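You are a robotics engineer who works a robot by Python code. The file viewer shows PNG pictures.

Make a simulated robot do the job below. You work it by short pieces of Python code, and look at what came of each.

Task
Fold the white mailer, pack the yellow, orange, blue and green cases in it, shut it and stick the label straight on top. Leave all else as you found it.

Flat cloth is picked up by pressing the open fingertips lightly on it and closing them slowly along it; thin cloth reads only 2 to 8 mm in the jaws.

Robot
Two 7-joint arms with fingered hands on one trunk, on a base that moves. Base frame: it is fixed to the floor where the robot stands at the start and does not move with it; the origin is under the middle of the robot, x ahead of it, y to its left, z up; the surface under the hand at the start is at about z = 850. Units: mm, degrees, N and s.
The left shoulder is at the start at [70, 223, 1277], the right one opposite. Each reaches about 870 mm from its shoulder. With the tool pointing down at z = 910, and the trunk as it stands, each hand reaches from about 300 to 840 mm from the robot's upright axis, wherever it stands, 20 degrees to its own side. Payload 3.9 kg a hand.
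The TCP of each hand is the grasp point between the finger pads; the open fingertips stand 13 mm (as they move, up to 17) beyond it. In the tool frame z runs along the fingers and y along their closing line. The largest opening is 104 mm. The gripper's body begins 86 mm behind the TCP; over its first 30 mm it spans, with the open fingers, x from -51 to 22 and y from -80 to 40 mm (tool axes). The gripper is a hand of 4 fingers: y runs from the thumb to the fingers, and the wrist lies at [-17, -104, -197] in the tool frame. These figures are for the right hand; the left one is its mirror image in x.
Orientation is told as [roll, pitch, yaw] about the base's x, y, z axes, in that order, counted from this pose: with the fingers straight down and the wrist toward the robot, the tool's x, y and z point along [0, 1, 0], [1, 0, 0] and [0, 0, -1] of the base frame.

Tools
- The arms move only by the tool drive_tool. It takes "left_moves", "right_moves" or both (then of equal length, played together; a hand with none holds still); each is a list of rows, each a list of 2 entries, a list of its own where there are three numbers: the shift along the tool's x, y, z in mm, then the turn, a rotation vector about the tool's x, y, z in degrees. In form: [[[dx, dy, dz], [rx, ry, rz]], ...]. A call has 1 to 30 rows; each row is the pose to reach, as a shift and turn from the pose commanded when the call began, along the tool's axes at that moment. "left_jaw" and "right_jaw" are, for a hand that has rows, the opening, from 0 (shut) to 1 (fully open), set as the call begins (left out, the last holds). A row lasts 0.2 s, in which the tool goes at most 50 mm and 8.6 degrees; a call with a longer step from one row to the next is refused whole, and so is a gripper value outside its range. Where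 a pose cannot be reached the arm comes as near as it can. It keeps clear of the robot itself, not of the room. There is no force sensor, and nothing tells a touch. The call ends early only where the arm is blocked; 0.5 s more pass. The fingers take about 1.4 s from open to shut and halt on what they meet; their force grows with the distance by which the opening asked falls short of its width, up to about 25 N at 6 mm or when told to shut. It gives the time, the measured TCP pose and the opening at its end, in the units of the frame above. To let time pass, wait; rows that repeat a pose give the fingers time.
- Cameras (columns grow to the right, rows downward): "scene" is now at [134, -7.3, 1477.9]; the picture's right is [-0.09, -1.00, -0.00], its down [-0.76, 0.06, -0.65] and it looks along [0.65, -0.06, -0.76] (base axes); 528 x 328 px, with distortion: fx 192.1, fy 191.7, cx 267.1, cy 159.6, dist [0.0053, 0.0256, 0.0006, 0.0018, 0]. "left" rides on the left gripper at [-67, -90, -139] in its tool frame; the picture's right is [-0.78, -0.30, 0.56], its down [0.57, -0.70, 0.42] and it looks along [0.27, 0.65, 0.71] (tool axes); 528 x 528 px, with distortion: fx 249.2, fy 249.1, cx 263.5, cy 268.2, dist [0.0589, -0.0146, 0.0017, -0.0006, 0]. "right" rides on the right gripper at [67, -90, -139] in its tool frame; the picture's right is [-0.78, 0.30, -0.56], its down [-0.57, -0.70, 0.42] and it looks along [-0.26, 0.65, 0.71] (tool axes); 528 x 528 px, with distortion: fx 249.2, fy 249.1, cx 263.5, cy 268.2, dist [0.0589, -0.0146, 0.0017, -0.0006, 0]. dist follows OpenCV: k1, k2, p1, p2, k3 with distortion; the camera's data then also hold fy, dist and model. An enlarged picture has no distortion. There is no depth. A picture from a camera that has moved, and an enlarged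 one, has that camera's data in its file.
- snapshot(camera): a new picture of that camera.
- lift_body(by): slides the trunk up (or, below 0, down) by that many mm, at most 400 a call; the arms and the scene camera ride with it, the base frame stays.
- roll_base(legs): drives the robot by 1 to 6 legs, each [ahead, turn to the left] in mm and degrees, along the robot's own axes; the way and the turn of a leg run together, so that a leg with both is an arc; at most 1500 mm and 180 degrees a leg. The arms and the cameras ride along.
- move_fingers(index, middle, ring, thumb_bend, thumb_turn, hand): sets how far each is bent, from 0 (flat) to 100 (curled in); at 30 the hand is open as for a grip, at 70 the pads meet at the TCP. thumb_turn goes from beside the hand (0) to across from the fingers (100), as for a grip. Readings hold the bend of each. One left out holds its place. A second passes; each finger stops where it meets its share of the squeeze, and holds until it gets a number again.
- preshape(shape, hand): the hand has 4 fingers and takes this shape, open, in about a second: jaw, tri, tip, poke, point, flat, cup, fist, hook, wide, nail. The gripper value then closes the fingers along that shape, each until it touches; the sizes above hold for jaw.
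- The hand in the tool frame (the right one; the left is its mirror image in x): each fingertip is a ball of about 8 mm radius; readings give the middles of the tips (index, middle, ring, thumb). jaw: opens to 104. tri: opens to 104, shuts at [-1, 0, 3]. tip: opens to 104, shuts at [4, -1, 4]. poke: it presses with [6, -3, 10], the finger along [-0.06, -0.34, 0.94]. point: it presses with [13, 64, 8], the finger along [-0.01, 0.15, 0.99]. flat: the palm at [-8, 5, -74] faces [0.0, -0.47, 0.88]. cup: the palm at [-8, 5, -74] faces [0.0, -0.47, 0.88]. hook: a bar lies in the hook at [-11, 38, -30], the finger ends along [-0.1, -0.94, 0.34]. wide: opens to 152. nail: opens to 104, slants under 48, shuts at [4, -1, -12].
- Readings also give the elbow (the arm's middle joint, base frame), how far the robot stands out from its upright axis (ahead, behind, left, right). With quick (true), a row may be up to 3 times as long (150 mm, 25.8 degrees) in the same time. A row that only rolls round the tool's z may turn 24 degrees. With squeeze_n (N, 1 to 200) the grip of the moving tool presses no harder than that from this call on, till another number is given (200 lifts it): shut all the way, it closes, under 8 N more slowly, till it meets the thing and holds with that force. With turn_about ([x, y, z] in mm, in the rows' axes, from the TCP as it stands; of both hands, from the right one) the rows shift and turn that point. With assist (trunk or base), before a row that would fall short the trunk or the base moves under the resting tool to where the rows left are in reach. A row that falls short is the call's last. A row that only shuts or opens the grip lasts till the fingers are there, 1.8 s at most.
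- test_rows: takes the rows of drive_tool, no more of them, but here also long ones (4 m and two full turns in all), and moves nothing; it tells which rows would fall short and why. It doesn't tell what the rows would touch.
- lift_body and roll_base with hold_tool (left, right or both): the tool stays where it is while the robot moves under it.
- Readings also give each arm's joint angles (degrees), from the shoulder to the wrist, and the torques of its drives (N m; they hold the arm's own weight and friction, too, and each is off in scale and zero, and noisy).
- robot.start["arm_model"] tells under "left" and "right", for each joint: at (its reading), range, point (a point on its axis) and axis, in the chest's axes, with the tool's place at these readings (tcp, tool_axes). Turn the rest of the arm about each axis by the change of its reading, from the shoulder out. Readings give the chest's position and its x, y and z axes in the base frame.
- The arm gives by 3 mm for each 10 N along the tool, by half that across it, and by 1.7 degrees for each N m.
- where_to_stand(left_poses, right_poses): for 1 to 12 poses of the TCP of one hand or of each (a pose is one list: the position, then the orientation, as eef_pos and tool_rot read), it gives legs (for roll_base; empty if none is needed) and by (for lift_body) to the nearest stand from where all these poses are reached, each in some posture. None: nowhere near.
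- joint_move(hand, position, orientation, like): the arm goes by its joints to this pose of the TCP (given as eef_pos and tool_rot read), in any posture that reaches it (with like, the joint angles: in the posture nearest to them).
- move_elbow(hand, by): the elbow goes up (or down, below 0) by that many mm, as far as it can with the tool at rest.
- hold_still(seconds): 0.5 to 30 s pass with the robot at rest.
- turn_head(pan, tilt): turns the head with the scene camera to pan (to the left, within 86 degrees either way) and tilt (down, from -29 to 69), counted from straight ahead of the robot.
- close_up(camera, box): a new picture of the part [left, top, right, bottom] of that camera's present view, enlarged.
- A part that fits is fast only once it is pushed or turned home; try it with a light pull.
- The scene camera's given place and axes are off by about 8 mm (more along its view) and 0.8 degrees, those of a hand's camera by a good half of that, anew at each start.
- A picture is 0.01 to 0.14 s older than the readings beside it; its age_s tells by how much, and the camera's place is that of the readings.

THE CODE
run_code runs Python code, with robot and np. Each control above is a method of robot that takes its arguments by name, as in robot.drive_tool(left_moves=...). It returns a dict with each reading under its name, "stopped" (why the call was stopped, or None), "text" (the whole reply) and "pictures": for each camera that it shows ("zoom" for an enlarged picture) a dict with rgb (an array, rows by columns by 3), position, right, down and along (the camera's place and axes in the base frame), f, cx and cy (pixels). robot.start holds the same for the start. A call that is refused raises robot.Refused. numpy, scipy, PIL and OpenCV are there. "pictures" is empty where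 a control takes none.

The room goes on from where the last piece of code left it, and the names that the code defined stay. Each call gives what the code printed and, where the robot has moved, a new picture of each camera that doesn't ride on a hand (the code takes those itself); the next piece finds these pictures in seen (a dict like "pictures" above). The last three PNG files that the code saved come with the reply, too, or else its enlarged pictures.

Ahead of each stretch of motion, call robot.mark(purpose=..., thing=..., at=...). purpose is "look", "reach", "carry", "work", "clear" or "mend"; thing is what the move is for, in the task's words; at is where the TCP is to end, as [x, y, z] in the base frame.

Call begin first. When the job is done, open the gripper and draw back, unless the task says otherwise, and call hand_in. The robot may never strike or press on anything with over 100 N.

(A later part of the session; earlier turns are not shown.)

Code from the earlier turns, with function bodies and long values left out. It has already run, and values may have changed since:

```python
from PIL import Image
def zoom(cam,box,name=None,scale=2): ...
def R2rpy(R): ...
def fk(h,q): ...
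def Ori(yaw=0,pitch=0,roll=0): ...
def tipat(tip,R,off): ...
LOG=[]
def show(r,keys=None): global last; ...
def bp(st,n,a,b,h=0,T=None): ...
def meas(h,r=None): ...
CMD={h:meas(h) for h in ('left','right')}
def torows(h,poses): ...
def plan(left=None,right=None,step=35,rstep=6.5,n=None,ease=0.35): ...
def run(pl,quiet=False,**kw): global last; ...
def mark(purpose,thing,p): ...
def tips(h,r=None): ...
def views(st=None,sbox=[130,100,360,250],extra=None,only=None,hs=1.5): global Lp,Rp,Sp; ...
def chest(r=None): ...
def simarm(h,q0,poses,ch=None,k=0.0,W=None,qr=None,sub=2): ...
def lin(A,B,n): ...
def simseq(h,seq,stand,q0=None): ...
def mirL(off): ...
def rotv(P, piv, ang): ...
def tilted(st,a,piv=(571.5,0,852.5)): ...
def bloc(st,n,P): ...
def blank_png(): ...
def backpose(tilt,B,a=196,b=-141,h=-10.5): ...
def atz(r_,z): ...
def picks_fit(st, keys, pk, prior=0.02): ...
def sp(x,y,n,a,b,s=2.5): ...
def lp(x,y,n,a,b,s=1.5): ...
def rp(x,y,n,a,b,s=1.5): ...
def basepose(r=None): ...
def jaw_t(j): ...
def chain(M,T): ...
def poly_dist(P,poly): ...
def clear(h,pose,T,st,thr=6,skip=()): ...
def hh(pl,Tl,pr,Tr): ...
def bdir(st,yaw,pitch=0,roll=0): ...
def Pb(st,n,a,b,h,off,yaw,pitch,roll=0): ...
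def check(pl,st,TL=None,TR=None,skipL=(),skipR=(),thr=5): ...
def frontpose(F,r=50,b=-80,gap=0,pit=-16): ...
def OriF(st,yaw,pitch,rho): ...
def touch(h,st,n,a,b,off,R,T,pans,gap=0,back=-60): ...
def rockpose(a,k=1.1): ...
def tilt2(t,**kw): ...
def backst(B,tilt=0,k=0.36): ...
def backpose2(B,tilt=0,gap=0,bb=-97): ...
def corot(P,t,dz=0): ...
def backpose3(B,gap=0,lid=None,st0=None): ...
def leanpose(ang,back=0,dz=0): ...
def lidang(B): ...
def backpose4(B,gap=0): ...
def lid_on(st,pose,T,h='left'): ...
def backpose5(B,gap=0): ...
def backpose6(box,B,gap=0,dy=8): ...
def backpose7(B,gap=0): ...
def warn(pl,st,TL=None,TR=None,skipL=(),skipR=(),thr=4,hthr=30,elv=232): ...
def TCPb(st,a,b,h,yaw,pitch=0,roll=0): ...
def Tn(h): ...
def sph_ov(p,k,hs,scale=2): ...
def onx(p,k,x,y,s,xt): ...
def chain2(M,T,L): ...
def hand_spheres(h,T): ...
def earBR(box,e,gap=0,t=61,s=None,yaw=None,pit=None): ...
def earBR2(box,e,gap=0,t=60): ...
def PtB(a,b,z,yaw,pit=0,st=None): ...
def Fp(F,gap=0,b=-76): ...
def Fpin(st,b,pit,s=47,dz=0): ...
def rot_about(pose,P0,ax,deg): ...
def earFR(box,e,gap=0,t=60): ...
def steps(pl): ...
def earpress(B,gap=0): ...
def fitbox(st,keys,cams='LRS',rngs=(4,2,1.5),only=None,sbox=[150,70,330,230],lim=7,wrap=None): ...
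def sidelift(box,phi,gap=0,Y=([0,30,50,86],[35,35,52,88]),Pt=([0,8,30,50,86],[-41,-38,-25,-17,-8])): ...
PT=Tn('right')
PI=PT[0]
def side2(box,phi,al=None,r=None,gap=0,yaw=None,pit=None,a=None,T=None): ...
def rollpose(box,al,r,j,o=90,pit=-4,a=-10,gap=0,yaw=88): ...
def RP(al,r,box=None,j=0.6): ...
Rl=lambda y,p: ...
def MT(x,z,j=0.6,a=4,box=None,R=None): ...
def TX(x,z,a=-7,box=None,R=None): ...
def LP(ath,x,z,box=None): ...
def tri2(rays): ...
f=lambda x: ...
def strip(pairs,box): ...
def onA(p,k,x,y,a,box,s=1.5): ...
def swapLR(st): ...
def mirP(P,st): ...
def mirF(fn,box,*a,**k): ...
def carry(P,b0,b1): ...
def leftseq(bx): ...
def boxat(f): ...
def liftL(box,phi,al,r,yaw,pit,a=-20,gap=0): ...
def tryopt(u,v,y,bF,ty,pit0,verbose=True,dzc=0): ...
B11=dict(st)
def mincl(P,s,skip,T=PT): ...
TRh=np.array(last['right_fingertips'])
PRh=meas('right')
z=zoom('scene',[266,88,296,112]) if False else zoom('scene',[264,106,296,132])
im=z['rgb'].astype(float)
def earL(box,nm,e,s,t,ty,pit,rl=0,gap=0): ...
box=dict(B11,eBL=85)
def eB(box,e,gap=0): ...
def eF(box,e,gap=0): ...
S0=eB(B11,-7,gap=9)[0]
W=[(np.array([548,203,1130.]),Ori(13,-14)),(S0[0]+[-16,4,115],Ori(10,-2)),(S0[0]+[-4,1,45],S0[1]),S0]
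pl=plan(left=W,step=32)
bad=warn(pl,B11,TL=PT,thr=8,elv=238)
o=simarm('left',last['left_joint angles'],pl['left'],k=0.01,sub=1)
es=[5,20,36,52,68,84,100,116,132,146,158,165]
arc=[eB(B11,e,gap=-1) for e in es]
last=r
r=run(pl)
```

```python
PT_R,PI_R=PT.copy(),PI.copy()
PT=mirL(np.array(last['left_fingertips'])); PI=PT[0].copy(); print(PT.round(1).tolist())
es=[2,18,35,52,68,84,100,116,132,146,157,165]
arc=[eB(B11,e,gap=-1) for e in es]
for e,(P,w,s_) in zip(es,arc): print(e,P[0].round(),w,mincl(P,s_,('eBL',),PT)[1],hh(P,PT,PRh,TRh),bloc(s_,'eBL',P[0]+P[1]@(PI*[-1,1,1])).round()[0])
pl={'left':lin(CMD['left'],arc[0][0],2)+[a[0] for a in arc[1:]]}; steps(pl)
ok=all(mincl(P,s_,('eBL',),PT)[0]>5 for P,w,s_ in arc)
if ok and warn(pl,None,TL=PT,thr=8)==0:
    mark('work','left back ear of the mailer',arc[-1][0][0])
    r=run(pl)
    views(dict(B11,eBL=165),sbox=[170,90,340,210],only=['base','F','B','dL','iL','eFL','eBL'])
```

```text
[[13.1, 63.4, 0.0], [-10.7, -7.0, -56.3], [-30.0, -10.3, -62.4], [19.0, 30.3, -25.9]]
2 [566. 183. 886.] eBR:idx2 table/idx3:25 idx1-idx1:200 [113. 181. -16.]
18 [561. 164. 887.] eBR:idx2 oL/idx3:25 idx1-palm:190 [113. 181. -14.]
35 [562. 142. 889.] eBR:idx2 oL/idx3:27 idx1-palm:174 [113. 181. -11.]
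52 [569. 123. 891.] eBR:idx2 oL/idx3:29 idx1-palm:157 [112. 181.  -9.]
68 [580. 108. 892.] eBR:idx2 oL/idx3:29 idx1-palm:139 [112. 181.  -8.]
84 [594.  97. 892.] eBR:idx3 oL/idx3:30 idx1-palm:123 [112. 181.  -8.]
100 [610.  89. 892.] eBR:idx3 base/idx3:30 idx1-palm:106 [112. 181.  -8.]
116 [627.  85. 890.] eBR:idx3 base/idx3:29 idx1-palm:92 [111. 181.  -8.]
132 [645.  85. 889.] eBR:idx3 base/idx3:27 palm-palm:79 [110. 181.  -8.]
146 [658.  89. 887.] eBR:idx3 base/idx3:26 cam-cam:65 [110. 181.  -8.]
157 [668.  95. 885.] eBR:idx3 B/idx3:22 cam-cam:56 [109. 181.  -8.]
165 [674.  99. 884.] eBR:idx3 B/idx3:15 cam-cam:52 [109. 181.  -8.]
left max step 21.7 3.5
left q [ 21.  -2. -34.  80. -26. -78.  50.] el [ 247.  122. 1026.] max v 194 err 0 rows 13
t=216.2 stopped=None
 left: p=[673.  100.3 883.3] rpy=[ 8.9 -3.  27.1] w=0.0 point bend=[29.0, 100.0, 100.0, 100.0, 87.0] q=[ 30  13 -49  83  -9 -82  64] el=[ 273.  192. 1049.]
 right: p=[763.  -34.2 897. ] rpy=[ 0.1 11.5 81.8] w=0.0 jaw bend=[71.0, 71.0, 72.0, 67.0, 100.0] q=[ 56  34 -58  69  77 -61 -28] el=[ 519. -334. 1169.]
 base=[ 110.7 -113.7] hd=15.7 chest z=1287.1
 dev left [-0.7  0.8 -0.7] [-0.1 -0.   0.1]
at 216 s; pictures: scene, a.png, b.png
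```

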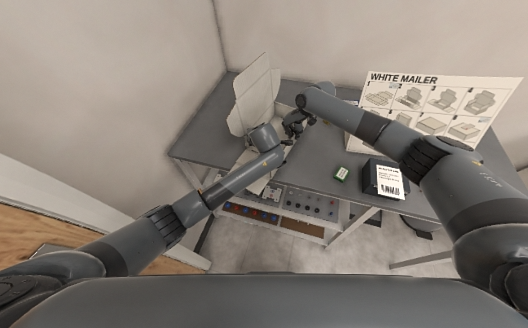

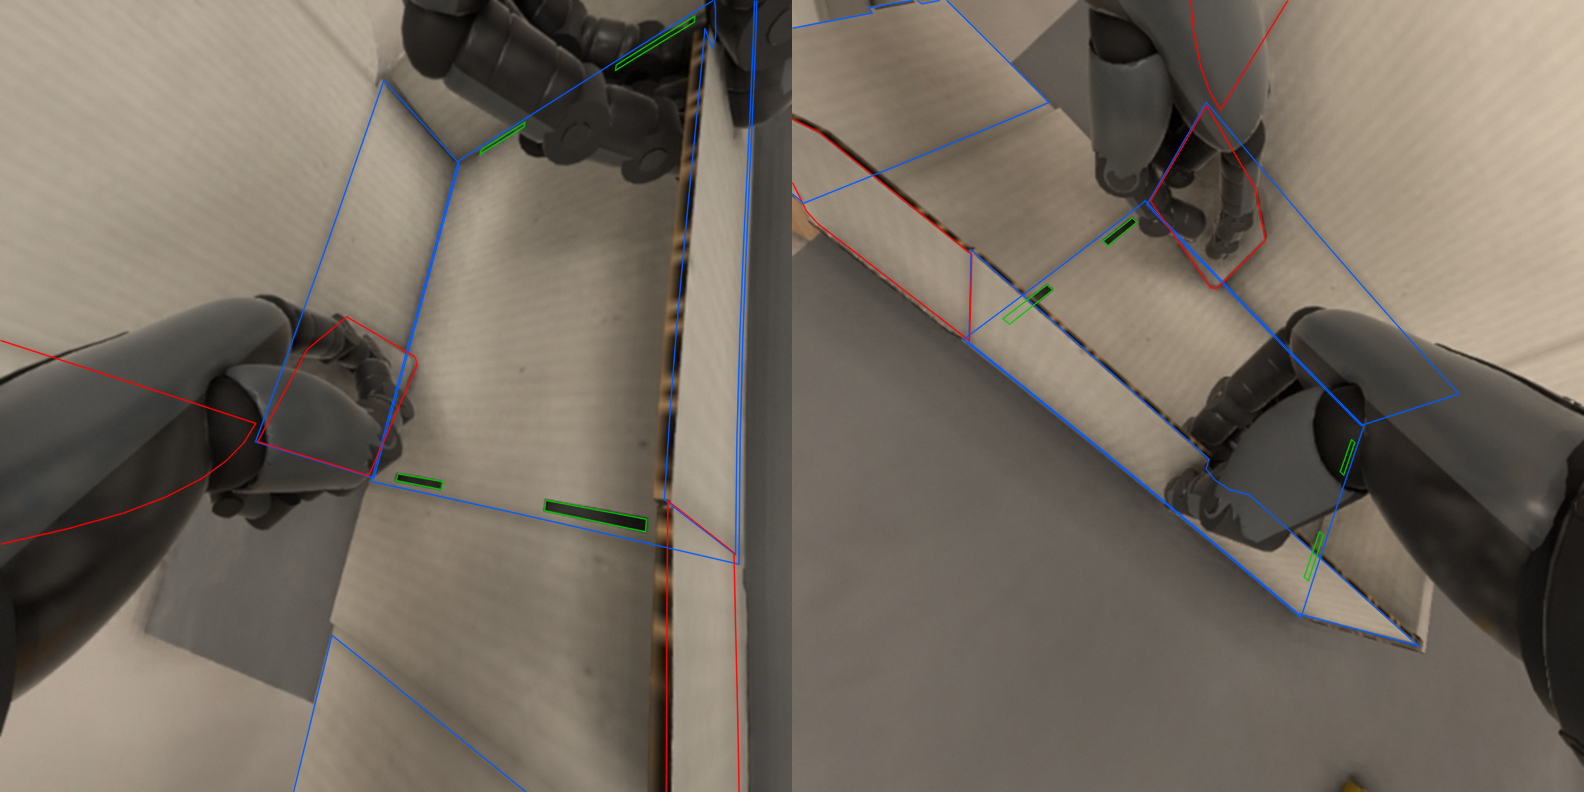

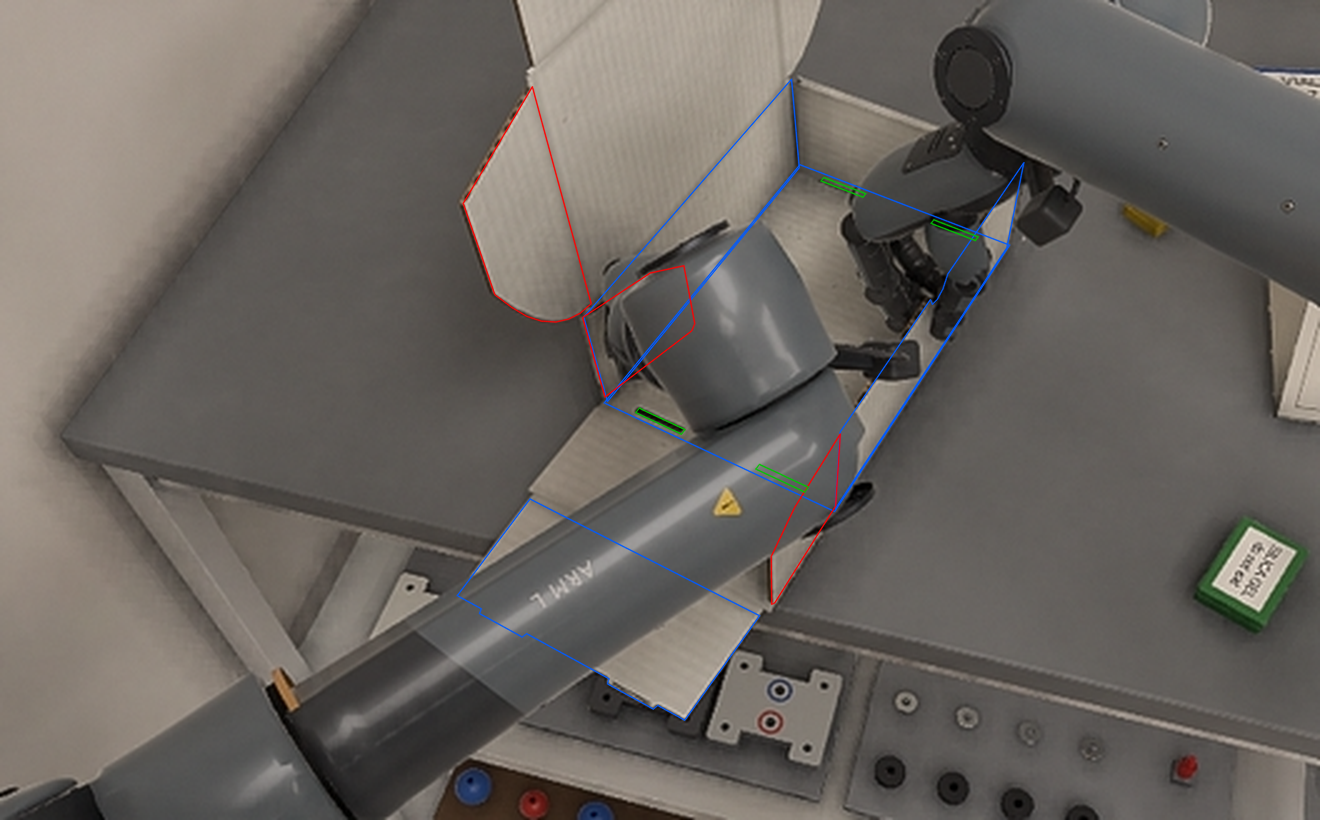

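```python
B12=dict(B11,eBL=86)
back=[eB(B11,e,gap=0)[0] for e in (154,140,124,108,95,85)]
SF=eF(B12,-1,gap=8)[0]
def TipL(box,a,b,z,ty,pit,rl=0):
    R=Ori(ty,pit,rl); return (tipat(bp(box,'base',a,b,z),R,PI*[-1,1,1]),R)
print(bloc(B12,'base',SF[0]+SF[1]@(PI*[-1,1,1])).round(), bloc(B12,'base',back[-1][0]+back[-1][1]@(PI*[-1,1,1])).round())
W=[TipL(B12,0,160,42,11,1),TipL(B12,-45,205,48,8,2),TipL(B12,-85,217,46,6,3),TipL(B12,-103,205,43,4,3),SF]
sv=CMD['left']; CMD['left']=back[-1]; p2=plan(left=W,step=28,ease=0.15)['left']; CMD['left']=sv
pl={'left':back+p2}; steps(pl)
sts=[dict(B11,eBL=e) for e in (154,140,124,108,95,85)]+[dict(B12,eBL=84)]*len(p2)
bad=warn({'left':pl['left']},[dict(s,eBL=170) if i<6 else s for i,s in enumerate(sts)],TL=PT,thr=6,skipL=('eBL',),elv=240)
print([mincl(P,B12,(),PT)[1] for P in p2])
o=simarm('left',last['left_joint angles'],pl['left'],k=0.01,sub=1); print([x[1].round().tolist() for x in o[::2]])
```

```text
[[-99. 180.  41.]] [[ 24. 134.  37.]]
left max step 25.0 3.5
left q [  9.  21. -56. 119.  -7. -83.  51.] el [ 157.  214. 1015.] max v 243 err 0 rows 14
['eBL/idx3:16', '', '', '', 'eFL/idx3:17', 'eFL/idx3:12', 'eFL/idx2:13', 'eFL/idx2:8']
[[261.0, 196.0, 1044.0], [229.0, 211.0, 1034.0], [193.0, 232.0, 1029.0], [169.0, 241.0, 1027.0], [141.0, 243.0, 1025.0], [121.0, 237.0, 1021.0], [138.0, 220.0, 1015.0]]
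at 216 s; pictures: none, as the robot has not moved
```

```python
def eF(box,e,gap=0):
    I=lambda y:np.interp(e,[0,90,165],y)
    return earL(box,'eFL',e,I([42,46,48]),60,I([13,4,-5]),I([3,7,8]),I([0,-2,-5]),gap)
SF=eF(B12,-1,gap=8)[0]
back=[earL(B11,'eBL',e,np.interp(e,[85,165],[32,29]),60,np.interp(e,[85,165],[19,27]),np.interp(e,[85,165],[0,-3]),np.interp(e,[85,165],[1,9]))[0] for e in (154,140,124,108,95,85)]
W=[TipL(B12,0,160,42,18,1),TipL(B12,-45,204,48,17,2),TipL(B12,-85,215,47,15,3),TipL(B12,-104,203,43,14,3),SF]
sv=CMD['left']; CMD['left']=back[-1]; p2=plan(left=W,step=28,ease=0.15)['left']; CMD['left']=sv
pl={'left':back+p2}; steps(pl)
bad=warn(pl,dict(B11,eBL=170),TL=PT,thr=6,skipL=('eBL',),elv=234)
print([mincl(P,B12,(),PT)[1] for P in p2])
if bad==0:
    mark('reach','left front ear of the mailer',SF[0])
    r=run(pl)
    views(B12,sbox=[170,90,340,210],only=['base','F','B','dL','iL','eFL','eBL'])
```

```text
left max step 25.2 2.4
left q [  9.  16. -58. 116. -13. -88.  58.] el [ 160.  190. 1008.] max v 226 err 0 rows 14
['eBL/idx3:15', '', '', '', 'eFL/idx3:16', 'eFL/idx3:10', 'eFL/idx2:14', 'eFL/idx2:8']
t=219.4 stopped=None
 left: p=[519.8 -11.  899.7] rpy=[ 0.1  3.4 13.1] w=0.0 point bend=[29.0, 100.0, 100.0, 100.0, 87.0] q=[ 10  17 -58 116 -12 -89  59] el=[ 168.  196. 1009.]
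 right: p=[762.8 -34.2 896.9] rpy=[ 0.1 11.5 81.8] w=0.0 jaw bend=[71.0, 71.0, 72.0, 67.0, 100.0] q=[ 56  34 -58  70  77 -61 -28] el=[ 519. -328. 1171.]
 base=[ 110.7 -113.7] hd=15.7 chest z=1286.6
 dev left [ 2.4  0.4 -0. ] [0.  0.4 0.1]
at 219 s; pictures: scene, a.png, b.png
```

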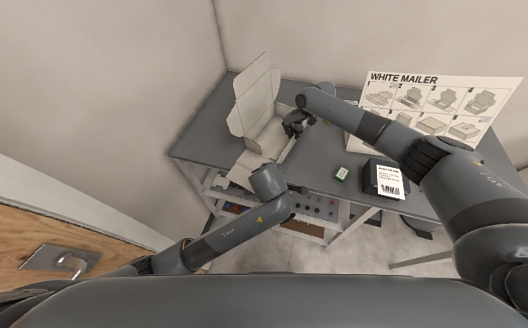

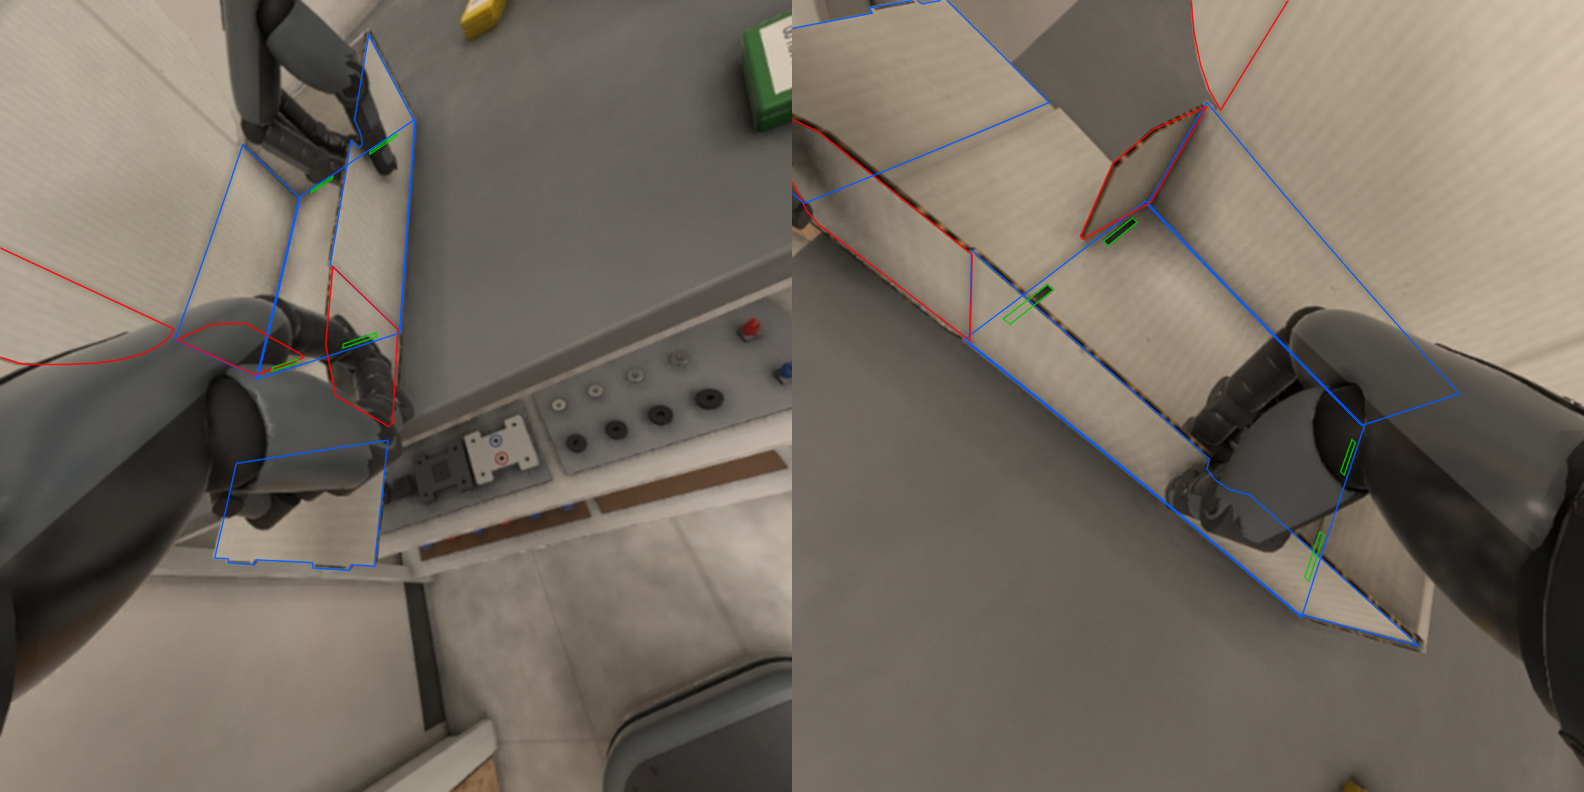

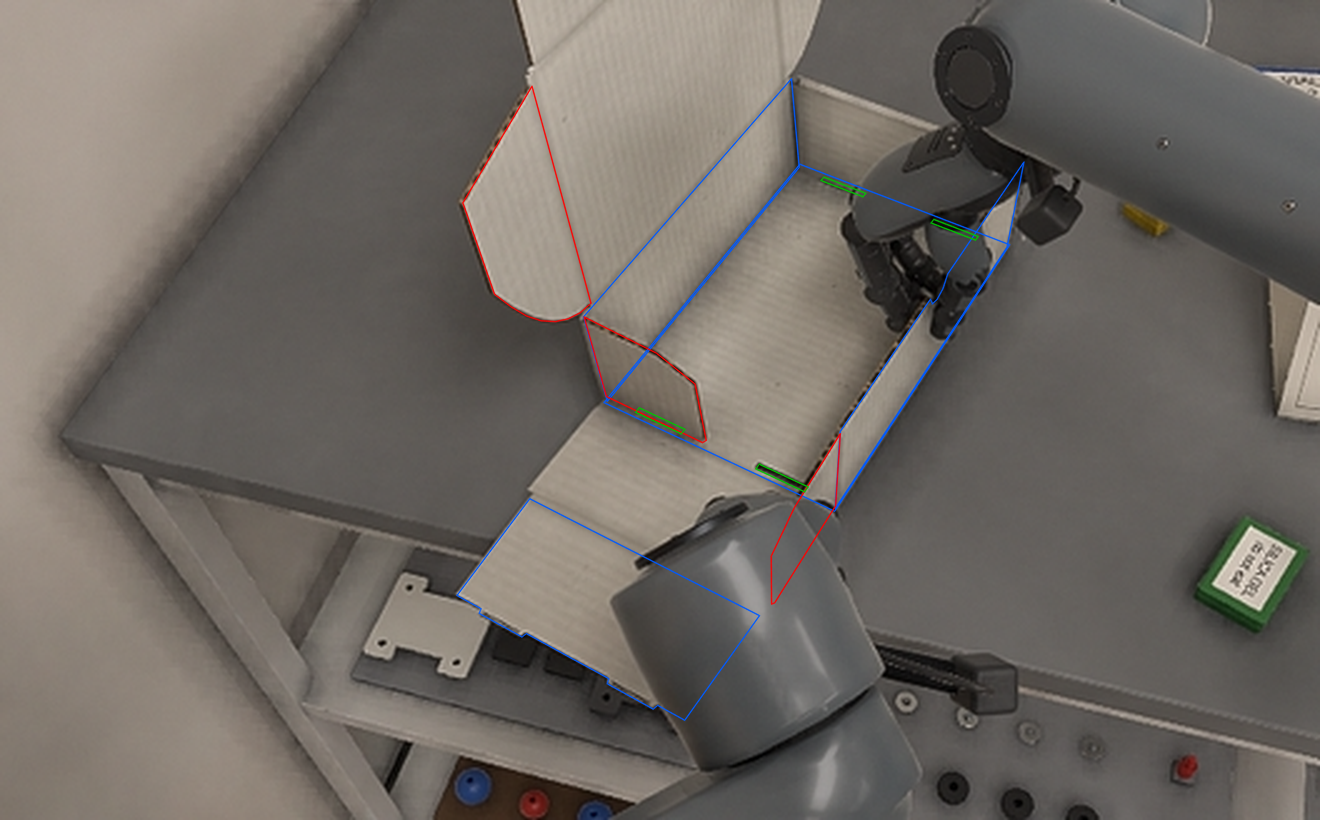

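```python
def eF(box,e,gap=0):
    I=lambda y:np.interp(e,[0,70,110,165],y)
    return earL(box,'eFL',e,I([42,46,47,48]),60,I([13,12,6,-5]),I([3,7,8,8]),I([0,-1,-3,-5]),gap)
es=[8,26,44,62,80,98,116,132,146,157,165]
arc=[eF(B12,e,gap=-1) for e in es]
for e,(P,w,s_) in zip(es,arc): print(e,P[0].round(),w,mincl(P,s_,('eFL',),PT)[1],hh(P,PT,PRh,TRh),bloc(s_,'eFL',P[0]+P[1]@(PI*[-1,1,1])).round()[0])
pl={'left':[a[0] for a in arc]}; steps(pl)
o=simarm('left',last['left_joint angles'],pl['left'],k=0.01,sub=1); print([x[1].round().tolist() for x in o])
ok=all(mincl(P,s_,('eFL',),PT)[0]>4 for P,w,s_ in arc)
if ok and warn(pl,None,TL=PT,thr=8,hthr=25,elv=240)==0:
    mark('work','left front ear of the mailer',arc[-1][0][0])
    r=run(pl)
    views(dict(B12,eFL=165),sbox=[170,90,340,210],only=['base','F','B','dL','iL','eFL','eBL'])
```

```text
8 [521.   7. 901.] eFR:idx2  palm-cam:144 [-123.  181.   -9.]
26 [529.  26. 903.] eFR:idx2  palm-cam:147 [-124.  181.   -9.]
44 [543.  40. 905.] eFR:idx2  idx1-palm:140 [-125.  181.   -8.]
62 [559.  50. 907.] eFR:idx2  idx1-palm:126 [-126.  181.   -8.]
80 [578.  56. 908.] eFR:idx2 eBL/idx3:25 idx1-palm:110 [-127.  181.   -8.]
98 [597.  57. 909.] eFR:idx2 eBL/idx2:19 idx1-palm:92 [-127.  181.   -8.]
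116 [615.  52. 909.] eFR:idx2 eBL/mid1:19 idx1-palm:73 [-128.  181.   -8.]
132 [629.  44. 910.] eFR:idx2 eBL/rng1:15 idx1-palm:58 [-128.  181.   -8.]
146 [637.  35. 910.] eFR:idx2 eBL/rng1:17 idx1-palm:47 [-128.  181.   -8.]
157 [642.  26. 910.] eFR:idx2 F/th2:12 idx2-idx1:40 [-128.  181.   -8.]
165 [644.  20. 910.] eFR:idx2 F/th3:7 idx2-idx2:36 [-128.  181.   -8.]
left max step 20.0 3.2
[[161.0, 205.0, 1012.0], [163.0, 213.0, 1015.0], [171.0, 217.0, 1017.0], [184.0, 218.0, 1021.0], [199.0, 219.0, 1025.0], [214.0, 219.0, 1030.0], [230.0, 217.0, 1036.0], [243.0, 215.0, 1040.0], [252.0, 212.0, 1044.0], [258.0, 209.0, 1046.0], [262.0, 207.0, 1048.0]]
left q [ 28.  15. -44.  97.  19. -77.  35.] el [ 262.  207. 1048.] max v 219 err 0 rows 11
t=222.1 stopped=None
 left: p=[646.4  19.6 910.3] rpy=[-5.1  7.9 -4.8] w=96.0 point bend=[30.0, 100.0, 100.0, 100.0, 87.0] q=[ 28  16 -44  96  19 -77  36] el=[ 265.  210. 1048.]
 right: p=[762.9 -34.1 896.9] rpy=[ 0.1 11.5 81.8] w=0.0 jaw bend=[71.0, 71.0, 72.0, 67.0, 100.0] q=[ 56  34 -58  69  77 -61 -28] el=[ 519. -328. 1171.]
 base=[ 110.7 -113.7] hd=15.7 chest z=1286.6
 dev left [ 2.  -0.1  0.3] [-0.1 -0.1  0.2]
at 222 s; pictures: scene, a.png, b.png
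```

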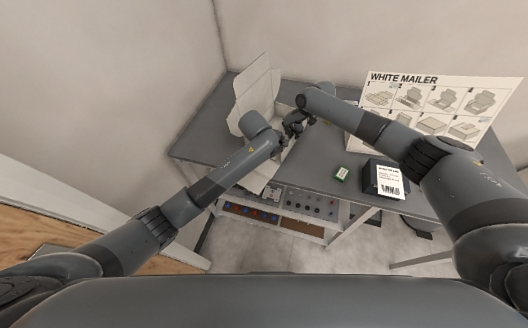

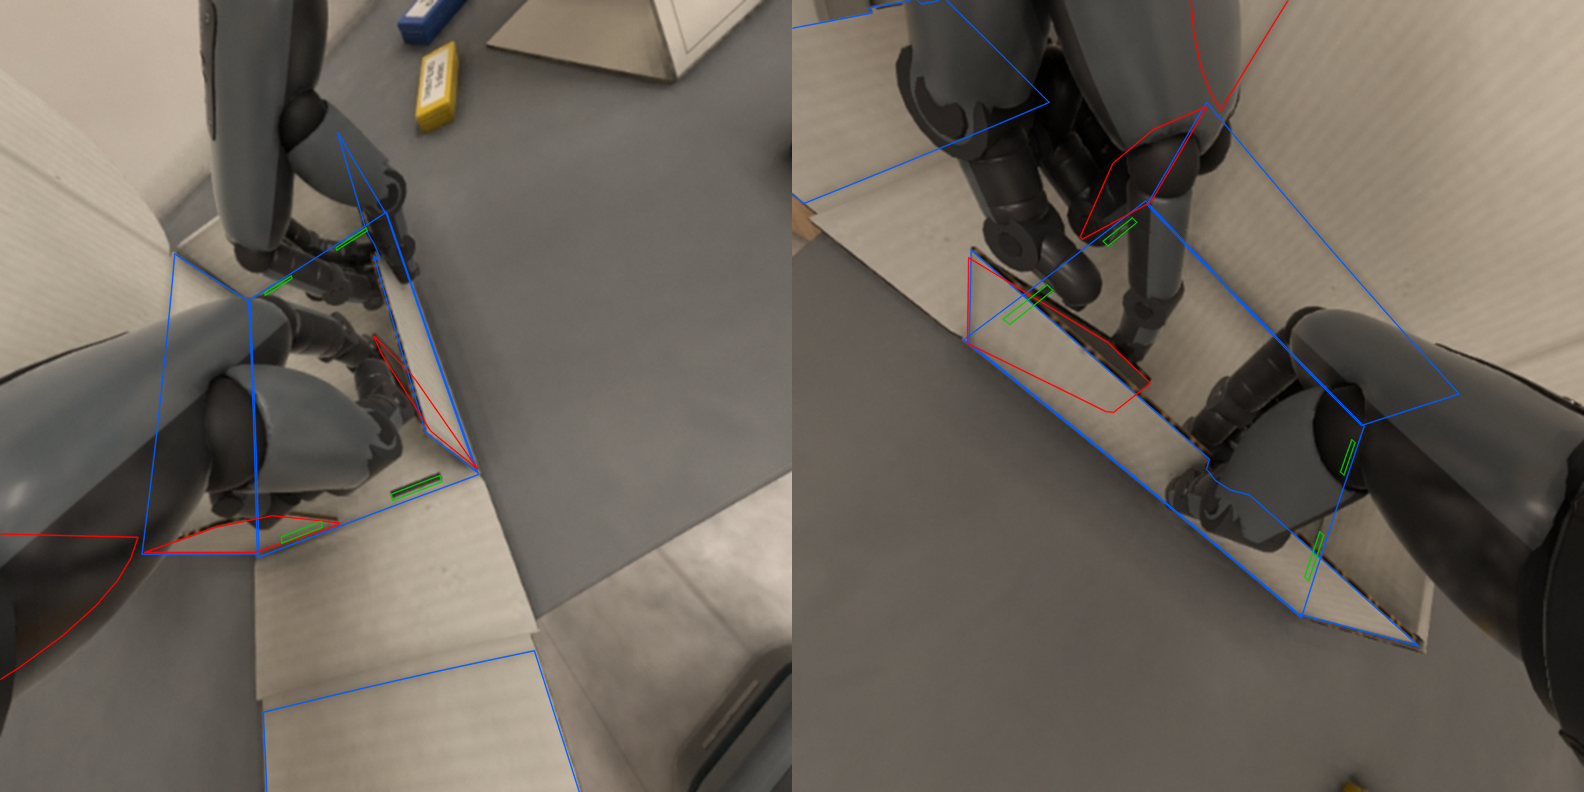

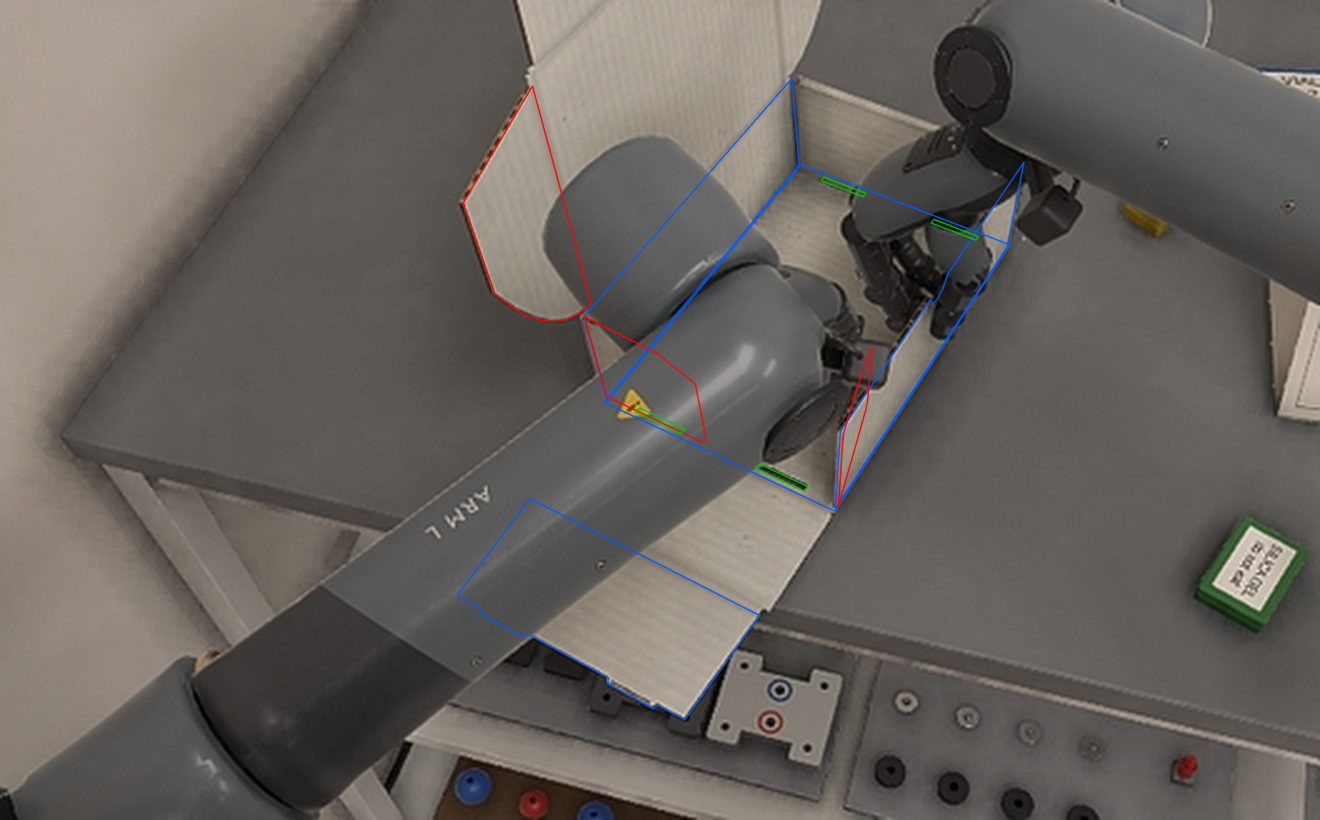

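```python
B13=dict(B12,eFL=86,oL=0,sL=0,iL=0)
def lf(box,phi,gap=0,tyend=-10):
    I=lambda y:np.interp(phi,[0,8,16,26,36,45,58,70,80,88],y)
    al=I([0,4,9,15,20,22,22,22,22,22]); r=I([67,65,61,55,48,42,36,31,27,25])
    ty=np.interp(phi,[0,36,60,88],[12,12,6,tyend]); pit=np.interp(phi,[0,26,45,88],[-25,-24,-18,-8])
    b=dict(box,eFL=max(box['eFL'],min(90,phi+3)),eBL=max(box['eBL'],min(90,phi+3)))
    return liftL(b,phi,al,r,ty-box['yaw'],pit,-20,gap)
back=[earL(B12,'eFL',e,48,60,np.interp(e,[85,165],[11,-5]),8,np.interp(e,[85,165],[-1,-5]))[0] for e in (154,140,124,108,95,85)]
L0=lf(B13,0,gap=4)[0]; t0=bloc(B13,'base',L0[0]+L0[1]@(PI*[-1,1,1]))[0]; print('tip0',t0.round())
W=[TipL(B13,-21,185,48,13,2),TipL(B13,-20,255,42,13,-11),TipL(B13,-20,296,22,12,-20),TipL(B13,-20,298,-10,12,-25),TipL(B13,-20,288,t0[2],12,-25)]
sv=CMD['left']; CMD['left']=back[-1]; p2=plan(left=W,step=30,ease=0.15)['left']; CMD['left']=sv
print([mincl(P,B13,(),PT)[1] for P in p2])
phis=[0,4,9,15,22,29,36,44,52,60,68,75,82,88]
lift=[lf(B13,p) for p in phis]
roll=[mirF(rollpose,B13,al,r,0.6,a=0,yaw=85)[0] for al,r in [(40,34),(60,40),(75,42),(90,45)]]+[TCPb(B13,-8,121,35,-85,-4)]
seq=back+p2+[x[0] for x in lift]+roll
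o=simarm('left',last['left_joint angles'],seq,k=0.01,sub=1)
for P,x in zip(seq,o): print(P[0].round(),R2rpy(P[1]).round(),x[0].round(),x[1].round())
for p,(P,w,s_) in zip(phis,lift): print(p,w,mincl(P,s_,('iL','sL','oL'),PT)[1],hh(P,PT,PRh,TRh))
```

```text
tip0 [-20. 271. -35.]
['eFL/idx3:25', '', '', '', '', 'iL/idx3:24', 'iL/idx3:14', 'iL/idx3:15', 'iL/idx2:17']
[641.  30. 910.] [-4.  8. -3.] [ 27.  16. -43.  98.  18. -78.  37.] [ 257.  211. 1046.]
[634.  40. 910.] [-4.  8. -0.] [ 26.  17. -43. 100.  16. -79.  39.] [ 249.  215. 1043.]
[622.  49. 910.] [-3.  8.  3.] [ 24.  18. -43. 102.  13. -81.  41.] [ 237.  218. 1039.]
[607.  55. 911.] [-2.  8.  6.] [ 21.  19. -44. 105.  10. -83.  44.] [ 225.  219. 1034.]
[593.  56. 911.] [-2.  8.  9.] [ 19.  19. -44. 108.   8. -85.  47.] [ 214.  219. 1030.]
[582.  55. 911.] [-1.  8. 11.] [ 18.  19. -45. 110.   5. -87.  49.] [ 207.  217. 1027.]
[559.  60. 909.] [-1.  5. 12.] [ 13.  22. -47. 115.   0. -86.  51.] [ 179.  225. 1022.]
[534.  66. 906.] [-0.  2. 13.] [  8.  25. -49. 120.  -5. -83.  53.] [ 147.  232. 1020.]
[508.  73. 900.] [ 0. -3. 13.] [  1.  29. -51. 124. -13. -78.  56.] [ 106.  243. 1023.]
[482.  80. 892.] [ 0. -8. 13.] [ -6.  34. -52. 127. -23. -70.  60.] [  63.  253. 1033.]
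[456.  88. 881.] [ -0. -13.  13.] [-13.  38. -53. 127. -34. -62.  66.] [  21.  259. 1048.]
[431.  96. 864.] [ -0. -18.  12.] [-21.  42. -52. 124. -47. -52.  76.] [ -16.  261. 1067.]
[428.  98. 841.] [  0. -22.  12.] [-23.  41. -51. 117. -58. -45.  86.] [ -26.  253. 1068.]
[428.  98. 814.] [  0. -25.  12.] [-23.  39. -50. 110. -69. -42.  96.] [ -26.  244. 1062.]
[438.  96. 792.] [  0. -25.  12.] [-21.  36. -50. 104. -71. -40.  99.] [ -13.  238. 1052.]
[454.  91. 798.] [ -0. -25.  12.] [-19.  34. -50. 104. -68. -41.  96.] [  -4.  233. 1045.]
[453.  92. 815.] [  0. -25.  12.] [-20.  35. -50. 108. -65. -42.  92.] [  -9.  234. 1048.]
[454.  91. 834.] [ -0. -25.  12.] [-21.  35. -50. 112. -62. -43.  87.] [ -12.  236. 1050.]
[459.  90. 855.] [  0. -24.  12.] [-21.  35. -50. 116. -57. -45.  82.] [ -11.  236. 1050.]
[470.  87. 878.] [  0. -24.  12.] [-19.  35. -50. 120. -53. -48.  76.] [  -4.  235. 1046.]
[483.  83. 898.] [  0. -23.  12.] [-17.  33. -50. 123. -47. -53.  69.] [  11.  233. 1039.]
[499.  79. 914.] [ -0. -21.  12.] [-13.  31. -50. 124. -40. -58.  63.] [  33.  230. 1029.]
[515.  76. 927.] [  0. -18.  10.] [ -8.  30. -50. 126. -31. -62.  57.] [  58.  233. 1024.]
[530.  75. 937.] [  0. -16.   8.] [ -4.  29. -49. 126. -25. -65.  53.] [  80.  236. 1022.]
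[544.  73. 944.] [ -0. -15.   6.] [ -0.  28. -47. 125. -18. -67.  49.] [ 101.  239. 1021.]
[559.  74. 949.] [  0. -13.   1.] [  4.  29. -46. 125. -10. -67.  44.] [ 122.  250. 1026.]
[573.  75. 951.] [  0. -11.  -3.] [  8.  30. -44. 124.  -2. -67.  40.] [ 140.  259. 1032.]
[586.  76. 953.] [ 0. -9. -7.] [ 11.  31. -43. 122.   5. -66.  36.] [ 158.  268. 1039.]
[598.  77. 954.] [  0.  -8. -10.] [ 15.  32. -42. 120.  12. -66.  32.] [ 174.  274. 1046.]
[639.  64. 970.] [  0.  -4. -10.] [ 25.  27. -43. 112.  17. -72.  32.] [ 232.  260. 1057.]
[655.  60. 964.] [  0.  -4. -10.] [ 27.  25. -43. 107.  18. -71.  32.] [ 245.  254. 1059.]
[664.  57. 955.] [  0.  -4. -10.] [ 28.  24. -44. 105.  17. -69.  32.] [ 250.  249. 1060.]
[671.  56. 944.] [  0.  -4. -10.] [ 29.  23. -44. 102.  17. -67.  32.] [ 253.  245. 1059.]
[663.  64. 890.] [ -0.  -4. -10.] [ 25.  24. -46.  97.  14. -60.  32.] [ 233.  243. 1048.]
0 iR:idx2  idx3-idx2:264
4 iR:idx2  idx3-idx2:261
9 iR:idx2  idx3-idx2:255
15 iR:idx2  idx3-idx1:245
22 iR:idx2  idx3-palm:229
29 iR:idx2  idx3-palm:210
36 iR:idx2  idx3-palm:191
44 iR:idx2  idx3-palm:172
52 iR:idx3  idx3-palm:156
60 iR:idx3  idx3-palm:140
68 iR:idx3  idx3-palm:125
75 iR:idx3  idx3-palm:112
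82 iR:idx3  idx3-palm:99
88 iR:idx3  idx3-palm:88
at 222 s; pictures: none, as the robot has not moved
```

```python
o=simarm('left',last['left_joint angles'],seq,k=0.01,sub=1)
def nullmove(h,q,P,dz):
    # swing the elbow by dz with the tool at rest
    c,Rc_=chest(); q=np.array(q,float); z0=simarm(h,q,[P])[-1][1][2]
    for it in range(400):
        t,Rc,Pj,A=fk(h,q); J=np.vstack([np.cross(A,t-Pj).T/200,A.T]); nv=np.linalg.svd(J)[2][-1]
        e0=(c+Rc_@fk(h,q)[2][3])[2]; e1=(c+Rc_@fk(h,q+nv*0.3)[2][3])[2]
        if abs(e1-e0)<2e-3: break
        q=q+nv*0.3*np.sign((e1-e0)*dz); x=simarm(h,q,[P])[-1]; q=x[0]
        if abs(x[1][2]-z0)>=abs(dz) or q[1]<12: break
    return q,x[1]
for k,dz in [(7,-15),(7,-25),(8,-25),(8,-35)]:
    q1,el=nullmove('left',o[k][0],seq[k],dz)
    o2=simarm('left',q1,seq[k+1:],k=0.01,sub=1)
    print(k,dz,q1.round(),el.round(),'|',[(x[1].round().astype(int).tolist(),int(x[0][1]),int(x[0][5])) for x in o2[2::3]])
```

```text
7 -15 [  2.  17. -44. 118. -11. -83.  45.] [ 131.  190. 1005.] | [([-2, 216, 1037], 30, -58), ([-53, 192, 1057], 29, -32), ([-34, 183, 1043], 25, -33), ([-27, 186, 1039], 26, -41), ([40, 190, 1014], 21, -58), ([108, 211, 1011], 21, -66), ([164, 239, 1025], 24, -68), ([242, 220, 1042], 17, -71)]
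7 -25 [ -0.  12. -42. 118. -14. -82.  40.] [ 123.  165. 1000.] | [([-12, 190, 1033], 25, -56), ([-64, 157, 1056], 23, -26), ([-45, 148, 1042], 19, -27), ([-37, 155, 1038], 20, -38), ([31, 165, 1011], 17, -56), ([102, 188, 1004], 17, -66), ([160, 218, 1016], 20, -69), ([238, 202, 1034], 14, -72)]
8 -25 [-10.  12. -42. 122. -22. -75.  38.] [  72.  150. 1001.] | [([-60, 161, 1054], 23, -40), ([-57, 116, 1048], 14, -18), ([-54, 109, 1046], 13, -24), ([-27, 129, 1030], 14, -40), ([49, 146, 1004], 12, -59), ([118, 176, 1001], 13, -68), ([217, 188, 1022], 11, -76), ([238, 182, 1028], 10, -71)]
8 -35 [-10.  12. -42. 122. -22. -75.  38.] [  72.  150. 1001.] | [([-60, 161, 1054], 23, -40), ([-57, 116, 1048], 14, -18), ([-54, 109, 1046], 13, -24), ([-27, 129, 1030], 14, -40), ([49, 146, 1004], 12, -59), ([118, 176, 1001], 13, -68), ([217, 188, 1022], 11, -76), ([238, 182, 1028], 10, -71)]
at 222 s; pictures: none, as the robot has not moved
```

```python
pl={'left':seq[:8]}; steps(pl)
mark('reach','left side wall of the mailer',seq[14][0])
r=run(pl)
r=robot.move_elbow(hand='left',by=-20); show(r); print(meas('left')[0]-CMD['left'][0])
o2=simarm('left',last['left_joint angles'],seq[8:],k=0.01,sub=1)
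print([(x[1].round().astype(int).tolist(),int(x[0][1]),int(x[0][5])) for x in o2[::2]])
views(B13,sbox=[170,90,340,210],only=['base','F','B','dL','iL','eFL','eBL'])
```

```text
left max step 25.7 3.2
t=224.2 stopped=None
 left: p=[535.2  66.2 906.2] rpy=[-0.4  2.3 12.9] w=96.0 point bend=[30.0, 100.0, 100.0, 100.0, 87.0] q=[  8  25 -49 120  -5 -84  53] el=[ 149.  236. 1019.]
 right: p=[763.  -34.1 896.8] rpy=[ 0.1 11.5 81.9] w=0.0 jaw bend=[71.0, 71.0, 72.0, 67.0, 100.0] q=[ 56  34 -58  69  77 -61 -28] el=[ 519. -328. 1171.]
 base=[ 110.7 -113.7] hd=15.7 chest z=1285.4
 dev left [1.1 0.4 0.5] [-0.4  0.  -0. ]
t=224.9 stopped=None
 left: p=[536.   65.4 906.1] rpy=[-0.2  2.5 12.7] w=96.0 point bend=[30.0, 100.0, 100.0, 100.0, 87.0] q=[  3  17 -44 118  -9 -83  45] el=[ 134.  192. 1005.]
 right: p=[763.  -34.2 896.8] rpy=[ 0.1 11.5 81.9] w=0.0 jaw bend=[71.0, 71.0, 72.0, 67.0, 100.0] q=[ 56  34 -58  69  77 -61 -28] el=[ 519. -328. 1171.]
 base=[ 110.7 -113.7] hd=15.7 chest z=1285.9
[ 1.86857012 -0.38993529  0.433436  ]
[([88, 202, 1009], 21, -76), ([-1, 217, 1037], 30, -58), ([-52, 205, 1061], 32, -38), ([-39, 190, 1047], 27, -31), ([-34, 185, 1042], 26, -33), ([-35, 187, 1044], 27, -38), ([-10, 188, 1031], 25, -47), ([40, 192, 1014], 22, -58), ([87, 201, 1008], 21, -65), ([129, 223, 1015], 23, -67), ([165, 241, 1026], 24, -68), ([238, 224, 1041], 19, -73), ([245, 218, 1043], 17, -69)]
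at 225 s; pictures: scene, a.png, b.png
```

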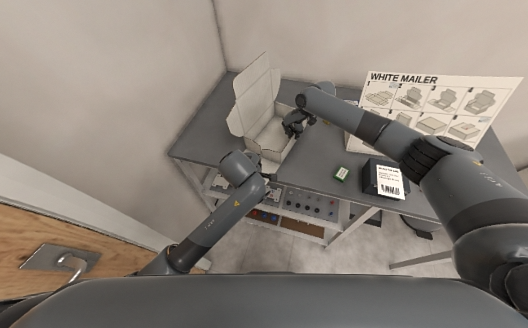

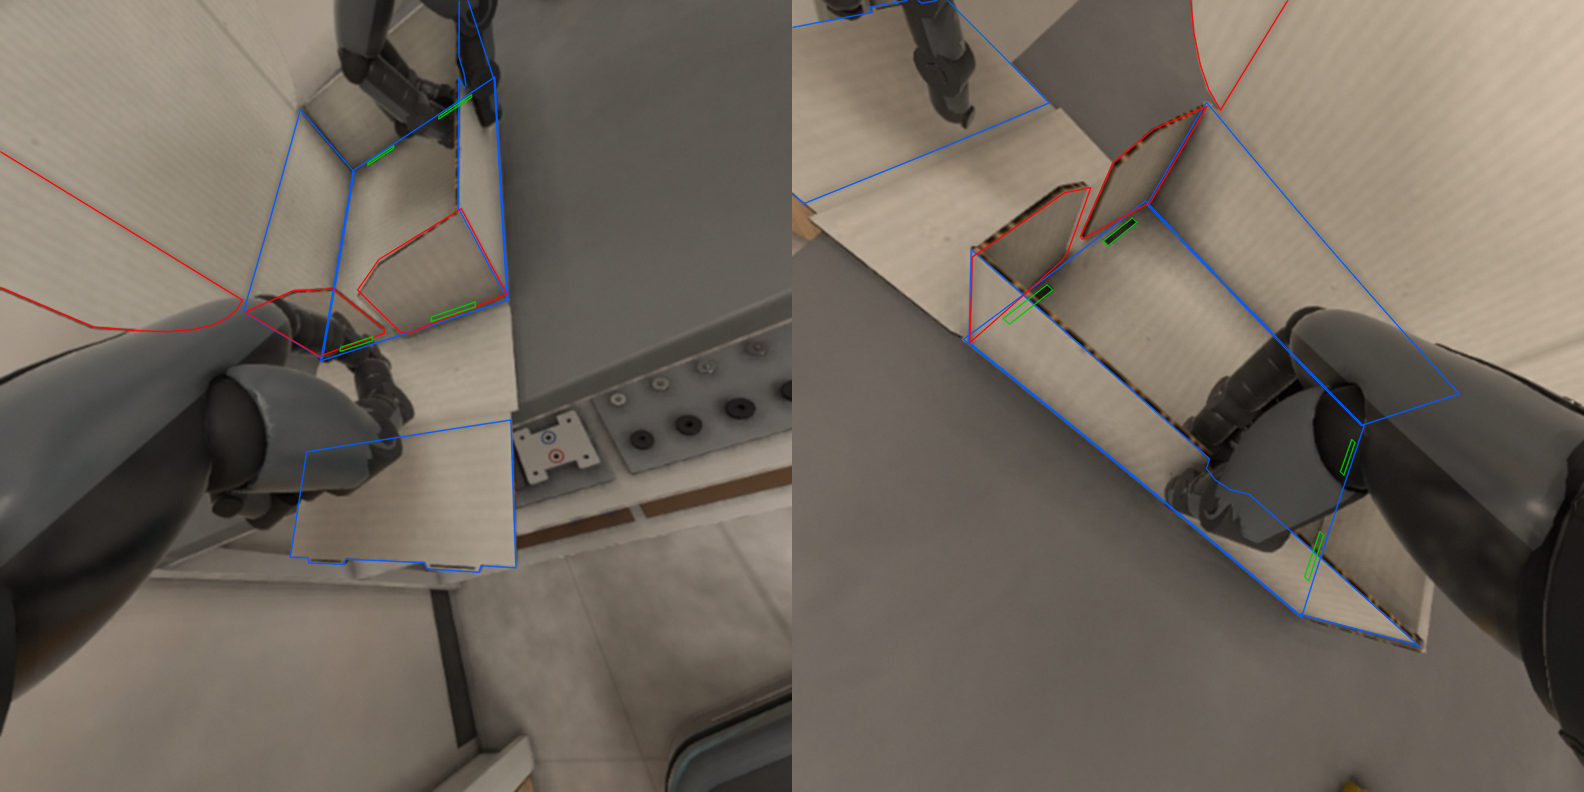

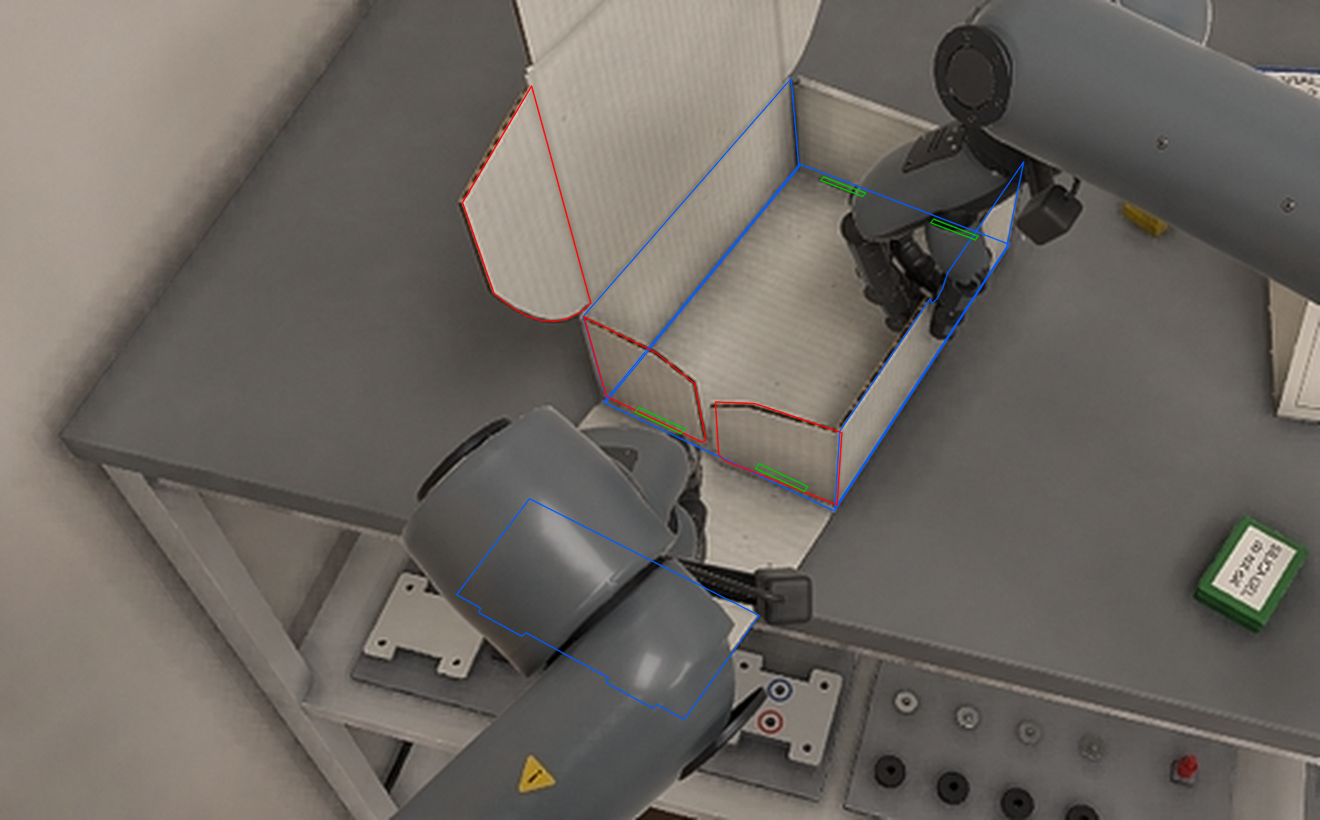

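```python
pl={'left':seq[8:15]+[lf(B13,0,gap=2)[0]]}; steps(pl)
print(robot.test_rows(left_moves=torows('left',pl['left']))['text'][:200])
if warn(pl,B13,TL=PT,thr=1.5,elv=232)==0:
    r=run(pl)
    print(bloc(B13,'base',tips('left')[0]).round(1))
    views(B13,sbox=[170,90,340,230],only=['base','iL','eFL','eBL'])
```

```text
left max step 31.4 5.2
every row is in reach
left fingertips at the last pose, as now bent (base frame): [[517.0, -67.0, 822.0], [433.0, -35.0, 843.0], [430.0, -16.0, 848.0], [476.0, -69.0, 832.0]]
left q [-27.  26. -42. 103. -73. -32.  91.] el [ -27.  185. 1039.] max v 217 err 0 rows 8
t=226.9 stopped=None
 left: p=[453.6  90.4 794.5] rpy=[ -0.  -24.8  11.9] w=96.0 point bend=[30.0, 100.0, 100.0, 100.0, 87.0] q=[-26  27 -43 104 -71 -34  90] el=[ -23.  193. 1039.]
 right: p=[763.1 -34.2 896.8] rpy=[ 0.1 11.5 81.9] w=0.0 jaw bend=[71.0, 71.0, 72.0, 67.0, 100.0] q=[ 56  34 -58  69  77 -61 -28] el=[ 519. -328. 1171.]
 base=[ 110.6 -113.7] hd=15.7 chest z=1285.6
 dev left [-0.4 -1.1 -0.6] [-0.   0.2 -0.1]
[[-21.2 271.3 -33.1]]
at 227 s; pictures: scene, a.png, b.png
```

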